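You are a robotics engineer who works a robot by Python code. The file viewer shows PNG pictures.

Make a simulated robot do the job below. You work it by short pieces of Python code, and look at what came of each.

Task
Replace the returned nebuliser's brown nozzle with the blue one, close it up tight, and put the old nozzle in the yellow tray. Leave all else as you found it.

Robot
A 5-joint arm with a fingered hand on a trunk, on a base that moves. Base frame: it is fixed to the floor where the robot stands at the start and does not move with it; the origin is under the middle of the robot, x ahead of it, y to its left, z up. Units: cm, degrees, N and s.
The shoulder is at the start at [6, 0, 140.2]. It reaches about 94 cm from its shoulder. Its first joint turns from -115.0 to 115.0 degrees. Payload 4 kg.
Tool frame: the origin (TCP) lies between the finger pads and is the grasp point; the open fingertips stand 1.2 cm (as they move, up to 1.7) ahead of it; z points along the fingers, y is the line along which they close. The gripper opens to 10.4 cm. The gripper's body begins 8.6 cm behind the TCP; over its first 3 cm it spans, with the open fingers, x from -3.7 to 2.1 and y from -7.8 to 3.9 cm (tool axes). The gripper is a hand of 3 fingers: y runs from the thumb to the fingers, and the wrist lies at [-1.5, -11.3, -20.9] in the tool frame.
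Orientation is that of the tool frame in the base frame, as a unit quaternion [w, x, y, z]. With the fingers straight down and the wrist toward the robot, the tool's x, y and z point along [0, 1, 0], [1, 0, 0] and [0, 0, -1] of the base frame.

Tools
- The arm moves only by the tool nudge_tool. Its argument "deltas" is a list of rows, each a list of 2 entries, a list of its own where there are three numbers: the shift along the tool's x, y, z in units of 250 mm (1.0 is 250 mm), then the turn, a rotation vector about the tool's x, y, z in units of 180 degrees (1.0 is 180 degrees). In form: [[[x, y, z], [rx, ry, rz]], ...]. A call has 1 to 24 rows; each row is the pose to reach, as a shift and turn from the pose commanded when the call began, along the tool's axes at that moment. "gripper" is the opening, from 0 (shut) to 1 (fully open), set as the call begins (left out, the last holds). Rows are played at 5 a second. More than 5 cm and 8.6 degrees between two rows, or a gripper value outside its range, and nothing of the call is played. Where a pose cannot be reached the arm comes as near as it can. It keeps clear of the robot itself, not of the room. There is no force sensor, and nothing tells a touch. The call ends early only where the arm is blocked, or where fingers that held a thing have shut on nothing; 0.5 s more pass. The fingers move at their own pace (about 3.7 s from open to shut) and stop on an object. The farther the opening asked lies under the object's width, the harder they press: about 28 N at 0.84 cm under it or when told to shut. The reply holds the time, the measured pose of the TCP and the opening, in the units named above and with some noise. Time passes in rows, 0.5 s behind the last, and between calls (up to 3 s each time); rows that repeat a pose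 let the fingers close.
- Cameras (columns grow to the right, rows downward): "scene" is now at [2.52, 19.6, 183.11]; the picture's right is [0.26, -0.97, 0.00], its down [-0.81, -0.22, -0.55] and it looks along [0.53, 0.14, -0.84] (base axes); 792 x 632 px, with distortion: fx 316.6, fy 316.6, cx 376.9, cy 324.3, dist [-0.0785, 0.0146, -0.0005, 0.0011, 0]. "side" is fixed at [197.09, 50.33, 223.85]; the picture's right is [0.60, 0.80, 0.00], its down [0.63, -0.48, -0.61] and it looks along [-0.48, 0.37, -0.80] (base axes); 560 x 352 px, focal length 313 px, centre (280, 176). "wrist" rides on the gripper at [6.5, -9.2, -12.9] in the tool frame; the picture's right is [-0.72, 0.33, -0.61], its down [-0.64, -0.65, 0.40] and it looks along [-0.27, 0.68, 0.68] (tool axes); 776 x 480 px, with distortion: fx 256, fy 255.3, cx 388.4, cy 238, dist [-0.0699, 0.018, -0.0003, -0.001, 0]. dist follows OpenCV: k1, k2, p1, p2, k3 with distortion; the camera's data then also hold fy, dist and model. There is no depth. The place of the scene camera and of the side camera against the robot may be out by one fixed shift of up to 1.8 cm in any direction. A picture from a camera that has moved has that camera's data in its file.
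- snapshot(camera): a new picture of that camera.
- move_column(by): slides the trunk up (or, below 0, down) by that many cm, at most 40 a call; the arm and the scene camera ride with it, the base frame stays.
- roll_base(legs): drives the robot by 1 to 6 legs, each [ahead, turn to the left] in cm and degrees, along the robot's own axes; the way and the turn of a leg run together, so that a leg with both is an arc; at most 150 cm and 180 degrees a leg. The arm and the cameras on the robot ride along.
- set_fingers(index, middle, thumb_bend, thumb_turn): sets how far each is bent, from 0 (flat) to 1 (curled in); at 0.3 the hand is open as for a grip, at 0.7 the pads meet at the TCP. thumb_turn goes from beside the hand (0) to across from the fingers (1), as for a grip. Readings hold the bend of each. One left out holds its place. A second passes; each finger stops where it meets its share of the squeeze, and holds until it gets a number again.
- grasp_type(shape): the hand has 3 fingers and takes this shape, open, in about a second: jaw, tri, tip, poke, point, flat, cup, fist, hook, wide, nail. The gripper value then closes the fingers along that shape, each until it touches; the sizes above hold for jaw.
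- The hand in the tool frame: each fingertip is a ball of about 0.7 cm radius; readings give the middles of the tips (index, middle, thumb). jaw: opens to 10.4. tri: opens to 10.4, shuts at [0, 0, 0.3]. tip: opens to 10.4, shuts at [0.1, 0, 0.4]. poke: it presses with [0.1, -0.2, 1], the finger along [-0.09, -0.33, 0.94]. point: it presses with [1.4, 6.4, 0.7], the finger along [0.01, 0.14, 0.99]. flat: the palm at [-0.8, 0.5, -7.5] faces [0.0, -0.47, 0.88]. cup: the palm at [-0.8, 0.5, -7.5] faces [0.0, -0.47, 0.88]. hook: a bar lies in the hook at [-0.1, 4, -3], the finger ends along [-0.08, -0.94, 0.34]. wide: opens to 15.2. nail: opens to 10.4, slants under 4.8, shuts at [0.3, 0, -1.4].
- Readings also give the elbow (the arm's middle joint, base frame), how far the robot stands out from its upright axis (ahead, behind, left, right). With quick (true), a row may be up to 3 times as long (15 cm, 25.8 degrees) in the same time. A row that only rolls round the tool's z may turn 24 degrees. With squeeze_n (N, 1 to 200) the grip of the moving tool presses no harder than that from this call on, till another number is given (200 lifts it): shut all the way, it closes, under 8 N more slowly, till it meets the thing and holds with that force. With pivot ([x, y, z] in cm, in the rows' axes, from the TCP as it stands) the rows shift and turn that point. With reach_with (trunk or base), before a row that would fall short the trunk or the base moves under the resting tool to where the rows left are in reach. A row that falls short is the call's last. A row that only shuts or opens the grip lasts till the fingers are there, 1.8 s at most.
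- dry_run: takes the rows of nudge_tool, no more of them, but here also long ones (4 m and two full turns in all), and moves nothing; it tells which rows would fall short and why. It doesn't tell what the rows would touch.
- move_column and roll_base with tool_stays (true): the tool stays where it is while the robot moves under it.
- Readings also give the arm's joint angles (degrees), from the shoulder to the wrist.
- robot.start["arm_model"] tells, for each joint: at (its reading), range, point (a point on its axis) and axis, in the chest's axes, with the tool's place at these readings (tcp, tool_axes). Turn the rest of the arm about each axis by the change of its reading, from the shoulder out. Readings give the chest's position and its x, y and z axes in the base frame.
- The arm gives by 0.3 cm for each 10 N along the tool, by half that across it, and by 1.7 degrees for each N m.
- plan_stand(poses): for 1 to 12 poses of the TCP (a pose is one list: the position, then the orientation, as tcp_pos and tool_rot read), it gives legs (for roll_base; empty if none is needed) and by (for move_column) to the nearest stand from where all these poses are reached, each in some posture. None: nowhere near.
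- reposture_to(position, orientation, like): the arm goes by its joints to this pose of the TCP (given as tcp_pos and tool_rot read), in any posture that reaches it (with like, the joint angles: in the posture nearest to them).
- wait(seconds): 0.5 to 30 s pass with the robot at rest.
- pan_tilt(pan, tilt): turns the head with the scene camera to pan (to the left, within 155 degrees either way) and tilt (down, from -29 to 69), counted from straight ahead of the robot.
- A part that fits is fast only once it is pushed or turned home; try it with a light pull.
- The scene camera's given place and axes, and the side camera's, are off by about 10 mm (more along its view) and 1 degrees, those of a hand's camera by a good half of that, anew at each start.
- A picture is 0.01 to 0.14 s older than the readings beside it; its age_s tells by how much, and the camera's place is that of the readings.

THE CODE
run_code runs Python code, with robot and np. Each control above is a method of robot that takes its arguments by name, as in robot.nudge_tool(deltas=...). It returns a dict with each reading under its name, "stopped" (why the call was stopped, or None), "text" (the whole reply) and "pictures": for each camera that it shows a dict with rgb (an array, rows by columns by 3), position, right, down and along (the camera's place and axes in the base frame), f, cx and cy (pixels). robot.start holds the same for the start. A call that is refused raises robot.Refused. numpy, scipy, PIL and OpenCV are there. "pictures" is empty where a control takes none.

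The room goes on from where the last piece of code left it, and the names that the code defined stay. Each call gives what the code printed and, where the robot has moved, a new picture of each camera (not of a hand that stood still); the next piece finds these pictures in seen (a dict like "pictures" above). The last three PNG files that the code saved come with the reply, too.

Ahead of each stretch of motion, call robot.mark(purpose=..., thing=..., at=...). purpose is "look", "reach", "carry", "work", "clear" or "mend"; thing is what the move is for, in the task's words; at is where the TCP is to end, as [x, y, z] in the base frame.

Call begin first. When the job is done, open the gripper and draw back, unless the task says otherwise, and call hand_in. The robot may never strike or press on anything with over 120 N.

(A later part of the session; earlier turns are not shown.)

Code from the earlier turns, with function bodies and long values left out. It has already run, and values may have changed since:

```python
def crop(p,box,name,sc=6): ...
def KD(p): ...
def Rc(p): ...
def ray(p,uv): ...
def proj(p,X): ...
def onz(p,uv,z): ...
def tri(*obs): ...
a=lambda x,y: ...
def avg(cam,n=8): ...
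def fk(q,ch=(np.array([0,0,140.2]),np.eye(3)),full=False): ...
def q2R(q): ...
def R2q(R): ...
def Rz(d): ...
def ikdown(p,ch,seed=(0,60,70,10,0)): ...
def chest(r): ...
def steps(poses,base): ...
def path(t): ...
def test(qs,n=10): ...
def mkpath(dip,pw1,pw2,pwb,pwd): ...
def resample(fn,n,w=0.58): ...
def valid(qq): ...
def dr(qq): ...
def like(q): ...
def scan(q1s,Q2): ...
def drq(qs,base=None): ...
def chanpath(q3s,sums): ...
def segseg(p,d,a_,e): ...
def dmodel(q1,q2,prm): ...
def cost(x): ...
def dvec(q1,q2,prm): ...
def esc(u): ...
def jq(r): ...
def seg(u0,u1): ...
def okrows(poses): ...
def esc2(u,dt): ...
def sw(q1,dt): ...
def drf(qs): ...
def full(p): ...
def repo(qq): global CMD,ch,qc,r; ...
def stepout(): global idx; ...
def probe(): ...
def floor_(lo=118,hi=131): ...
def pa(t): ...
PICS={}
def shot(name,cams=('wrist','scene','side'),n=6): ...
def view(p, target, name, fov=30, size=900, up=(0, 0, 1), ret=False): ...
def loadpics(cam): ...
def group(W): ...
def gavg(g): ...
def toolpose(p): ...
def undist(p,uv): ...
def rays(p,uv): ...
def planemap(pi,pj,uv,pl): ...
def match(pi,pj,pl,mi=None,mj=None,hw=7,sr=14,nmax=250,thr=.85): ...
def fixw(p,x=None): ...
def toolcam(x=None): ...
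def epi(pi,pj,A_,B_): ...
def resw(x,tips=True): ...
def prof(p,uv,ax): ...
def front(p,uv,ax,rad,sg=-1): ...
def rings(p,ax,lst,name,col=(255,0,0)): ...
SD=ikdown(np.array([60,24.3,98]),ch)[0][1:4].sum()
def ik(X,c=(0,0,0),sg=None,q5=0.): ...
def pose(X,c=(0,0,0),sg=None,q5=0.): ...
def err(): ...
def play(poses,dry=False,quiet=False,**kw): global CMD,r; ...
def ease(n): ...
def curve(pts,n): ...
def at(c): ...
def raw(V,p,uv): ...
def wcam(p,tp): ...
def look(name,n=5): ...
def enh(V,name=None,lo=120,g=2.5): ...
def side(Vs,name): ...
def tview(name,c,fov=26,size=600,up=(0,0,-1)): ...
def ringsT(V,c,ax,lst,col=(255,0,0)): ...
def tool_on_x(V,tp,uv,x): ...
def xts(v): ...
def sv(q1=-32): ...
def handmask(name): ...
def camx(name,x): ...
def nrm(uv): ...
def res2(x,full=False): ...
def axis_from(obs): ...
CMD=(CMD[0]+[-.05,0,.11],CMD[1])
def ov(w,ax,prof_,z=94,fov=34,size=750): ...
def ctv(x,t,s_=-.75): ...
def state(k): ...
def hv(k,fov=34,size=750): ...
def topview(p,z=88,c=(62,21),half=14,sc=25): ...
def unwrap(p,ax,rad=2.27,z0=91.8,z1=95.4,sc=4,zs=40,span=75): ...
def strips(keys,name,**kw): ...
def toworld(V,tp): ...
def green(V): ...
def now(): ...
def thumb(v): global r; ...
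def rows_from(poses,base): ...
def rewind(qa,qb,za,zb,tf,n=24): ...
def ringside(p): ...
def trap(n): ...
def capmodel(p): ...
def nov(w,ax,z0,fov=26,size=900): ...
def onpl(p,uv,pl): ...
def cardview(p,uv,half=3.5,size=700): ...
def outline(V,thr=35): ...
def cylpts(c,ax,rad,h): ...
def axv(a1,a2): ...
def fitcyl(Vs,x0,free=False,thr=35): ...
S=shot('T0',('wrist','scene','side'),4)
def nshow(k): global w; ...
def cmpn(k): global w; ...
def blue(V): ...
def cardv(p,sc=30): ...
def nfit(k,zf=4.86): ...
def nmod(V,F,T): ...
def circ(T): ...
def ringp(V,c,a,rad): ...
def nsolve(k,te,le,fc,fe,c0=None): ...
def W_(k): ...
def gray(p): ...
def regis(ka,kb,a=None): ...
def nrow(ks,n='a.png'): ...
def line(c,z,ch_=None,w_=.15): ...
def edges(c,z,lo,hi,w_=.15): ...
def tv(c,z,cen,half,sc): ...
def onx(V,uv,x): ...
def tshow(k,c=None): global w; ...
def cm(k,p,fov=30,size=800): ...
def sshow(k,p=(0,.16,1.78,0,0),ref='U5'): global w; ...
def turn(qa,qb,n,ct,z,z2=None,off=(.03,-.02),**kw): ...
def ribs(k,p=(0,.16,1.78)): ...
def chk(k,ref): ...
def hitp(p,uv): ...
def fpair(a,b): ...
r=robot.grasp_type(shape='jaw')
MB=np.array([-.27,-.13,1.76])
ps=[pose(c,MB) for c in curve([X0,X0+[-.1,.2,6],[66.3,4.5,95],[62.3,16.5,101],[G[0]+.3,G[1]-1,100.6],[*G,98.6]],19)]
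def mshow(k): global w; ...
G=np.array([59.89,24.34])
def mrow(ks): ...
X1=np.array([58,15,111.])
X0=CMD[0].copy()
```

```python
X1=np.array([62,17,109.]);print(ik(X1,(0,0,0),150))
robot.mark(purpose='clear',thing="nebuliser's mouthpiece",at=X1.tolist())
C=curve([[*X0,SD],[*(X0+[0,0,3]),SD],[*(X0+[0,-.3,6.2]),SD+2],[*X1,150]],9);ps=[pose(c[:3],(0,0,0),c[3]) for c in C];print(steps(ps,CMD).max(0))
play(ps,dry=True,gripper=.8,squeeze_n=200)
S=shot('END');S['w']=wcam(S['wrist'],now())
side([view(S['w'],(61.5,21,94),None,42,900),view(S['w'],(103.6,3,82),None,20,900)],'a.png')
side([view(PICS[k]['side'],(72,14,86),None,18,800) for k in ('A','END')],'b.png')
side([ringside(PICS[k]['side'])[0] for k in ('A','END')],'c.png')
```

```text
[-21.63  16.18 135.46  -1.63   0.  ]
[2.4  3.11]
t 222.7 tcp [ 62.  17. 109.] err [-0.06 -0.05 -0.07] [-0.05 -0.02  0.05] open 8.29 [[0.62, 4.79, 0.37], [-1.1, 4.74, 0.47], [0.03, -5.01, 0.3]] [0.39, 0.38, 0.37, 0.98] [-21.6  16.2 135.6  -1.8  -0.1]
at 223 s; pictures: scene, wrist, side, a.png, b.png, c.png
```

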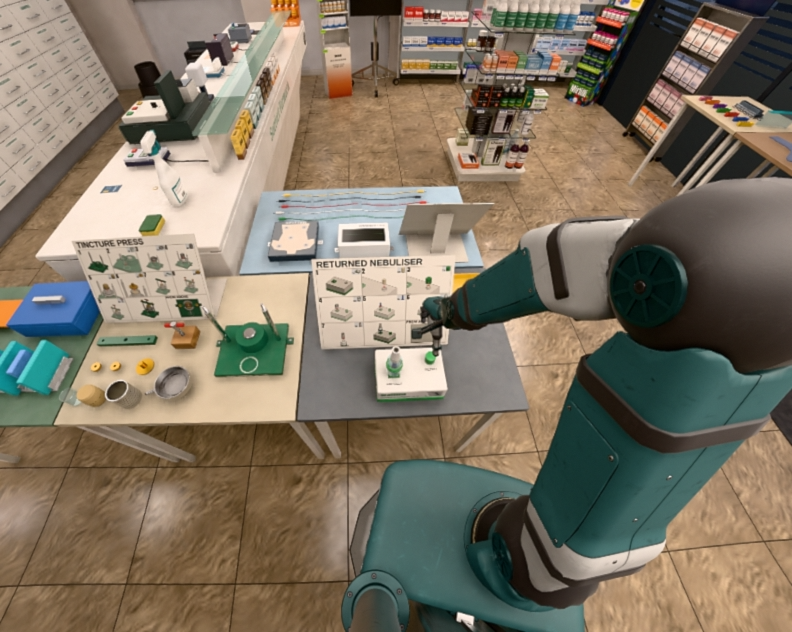

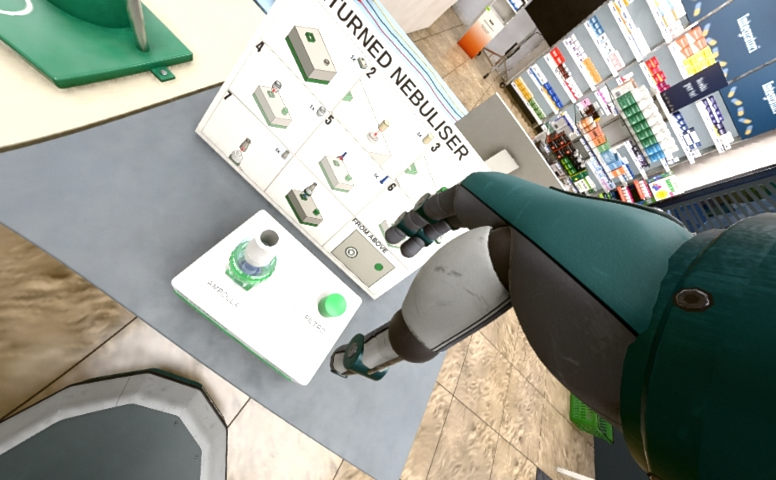

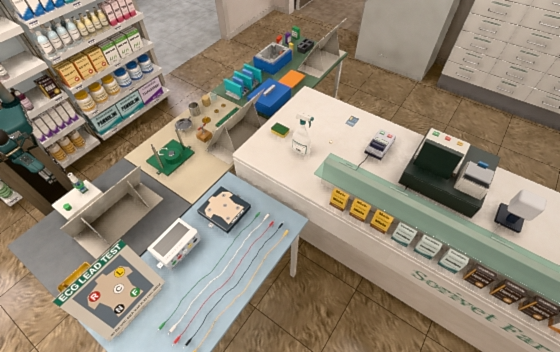

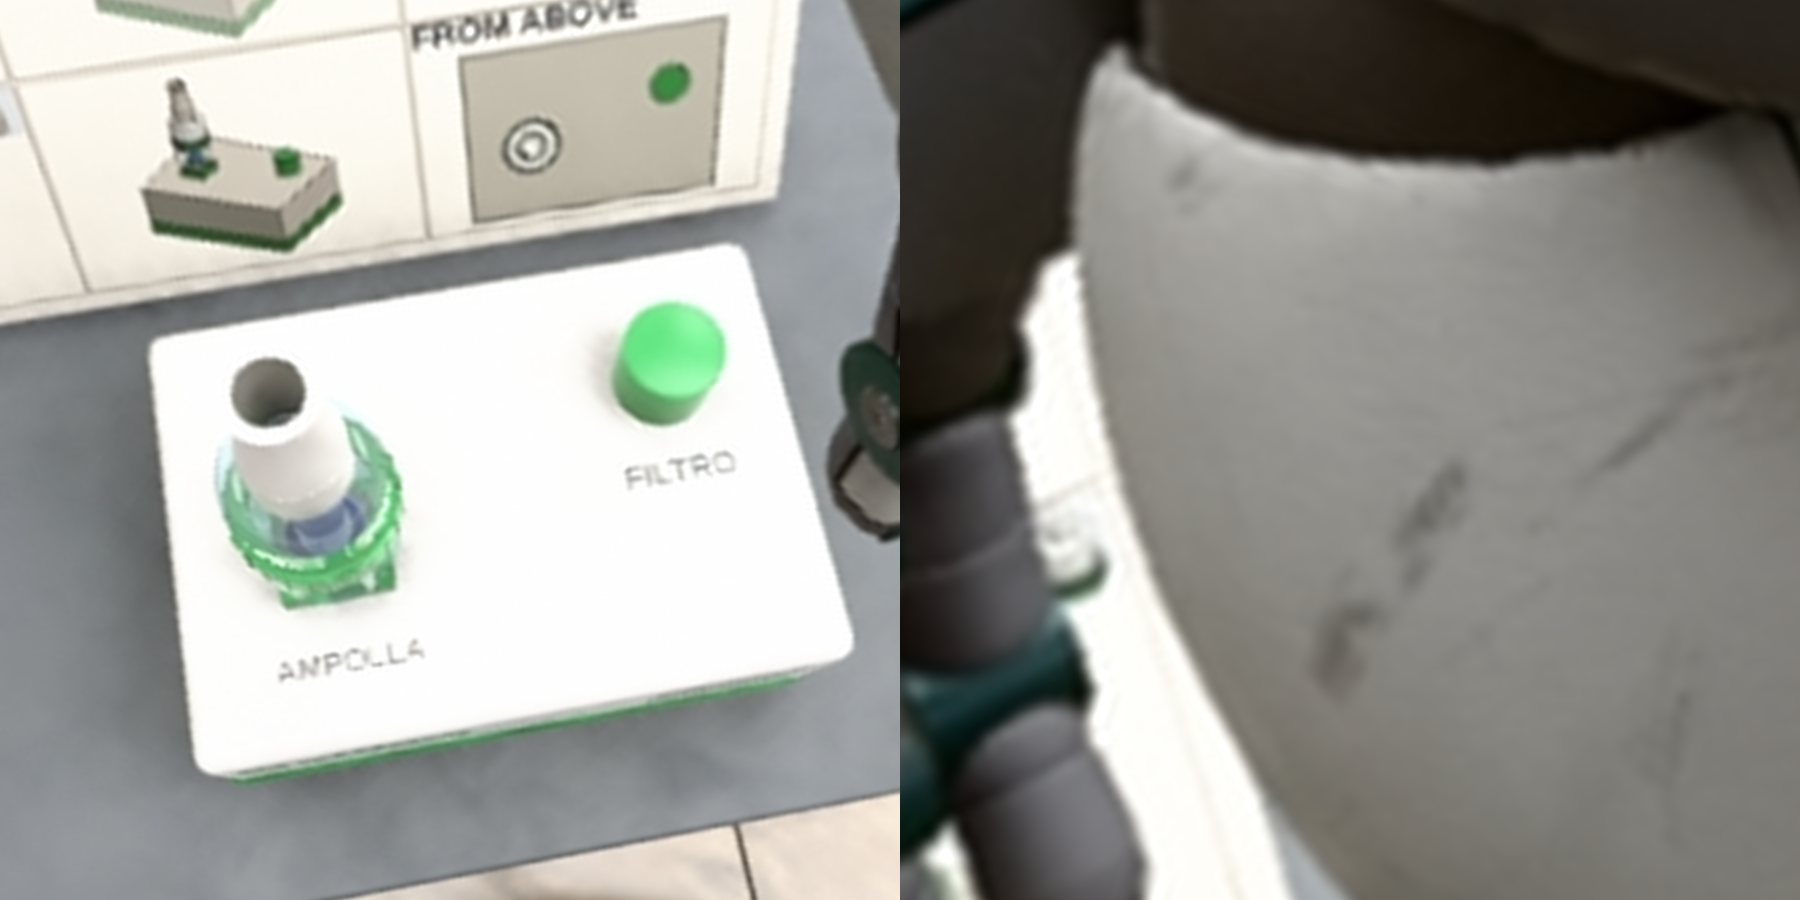

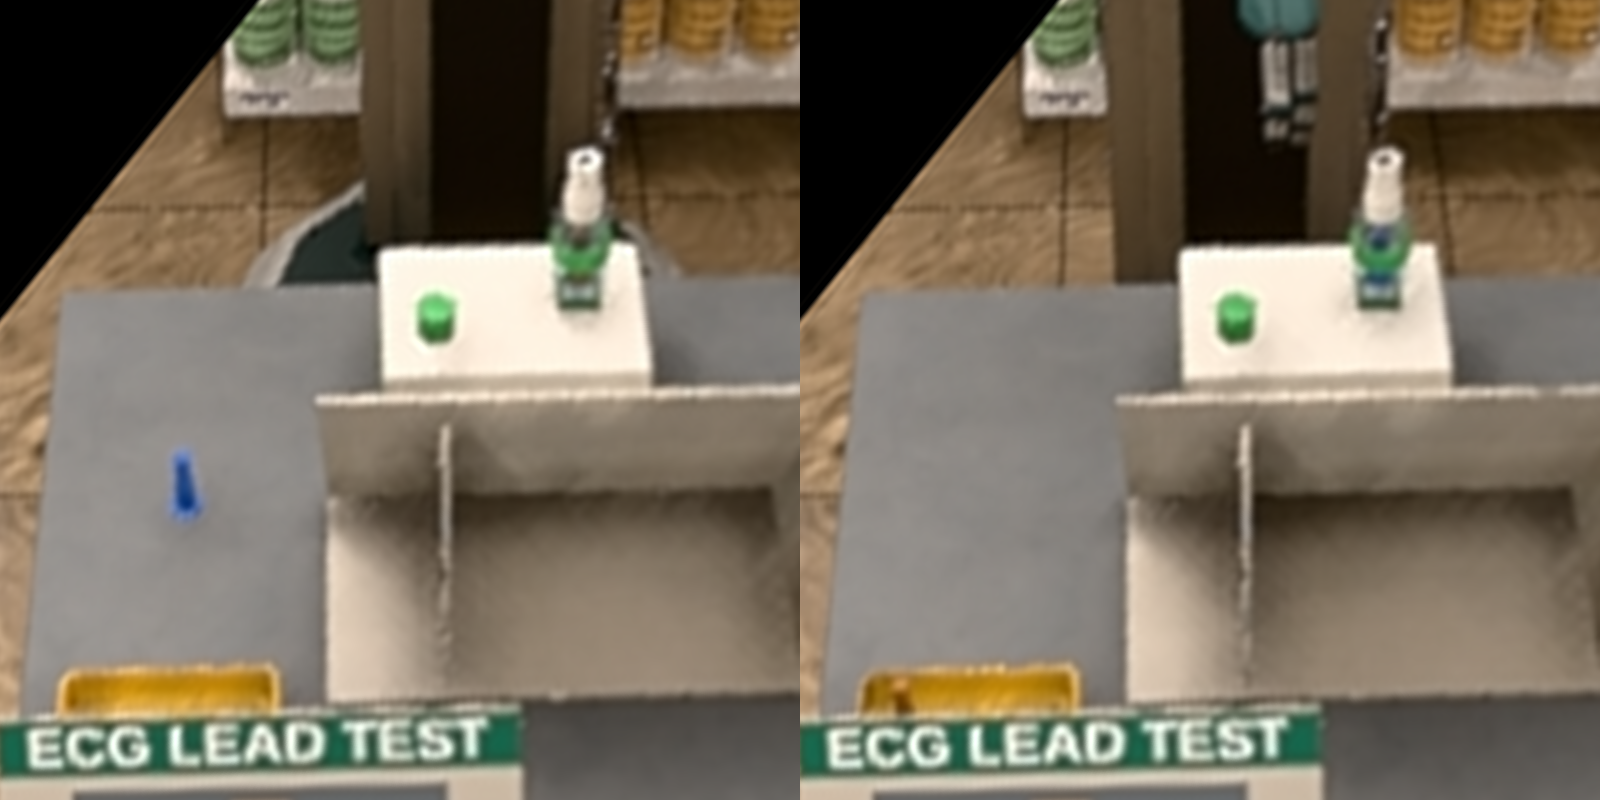

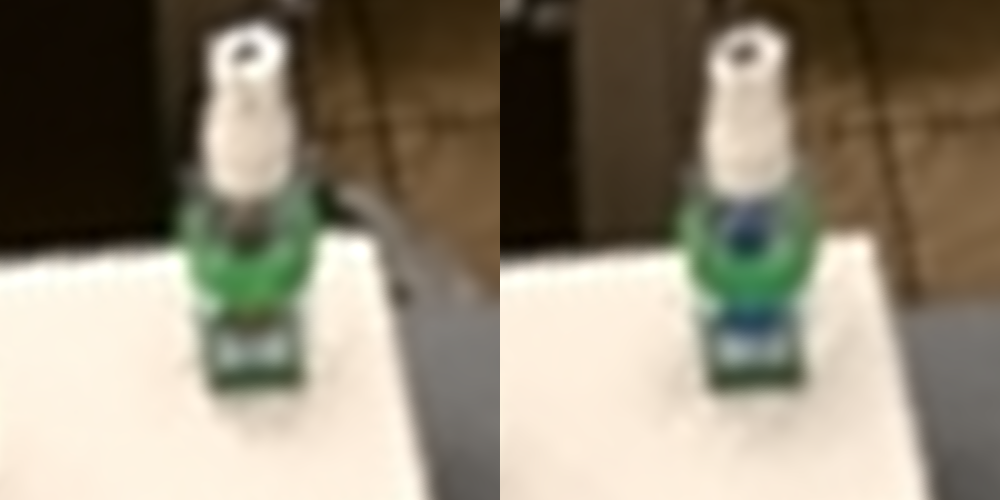

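Request:
hand_in()

```text
Handed in.
```

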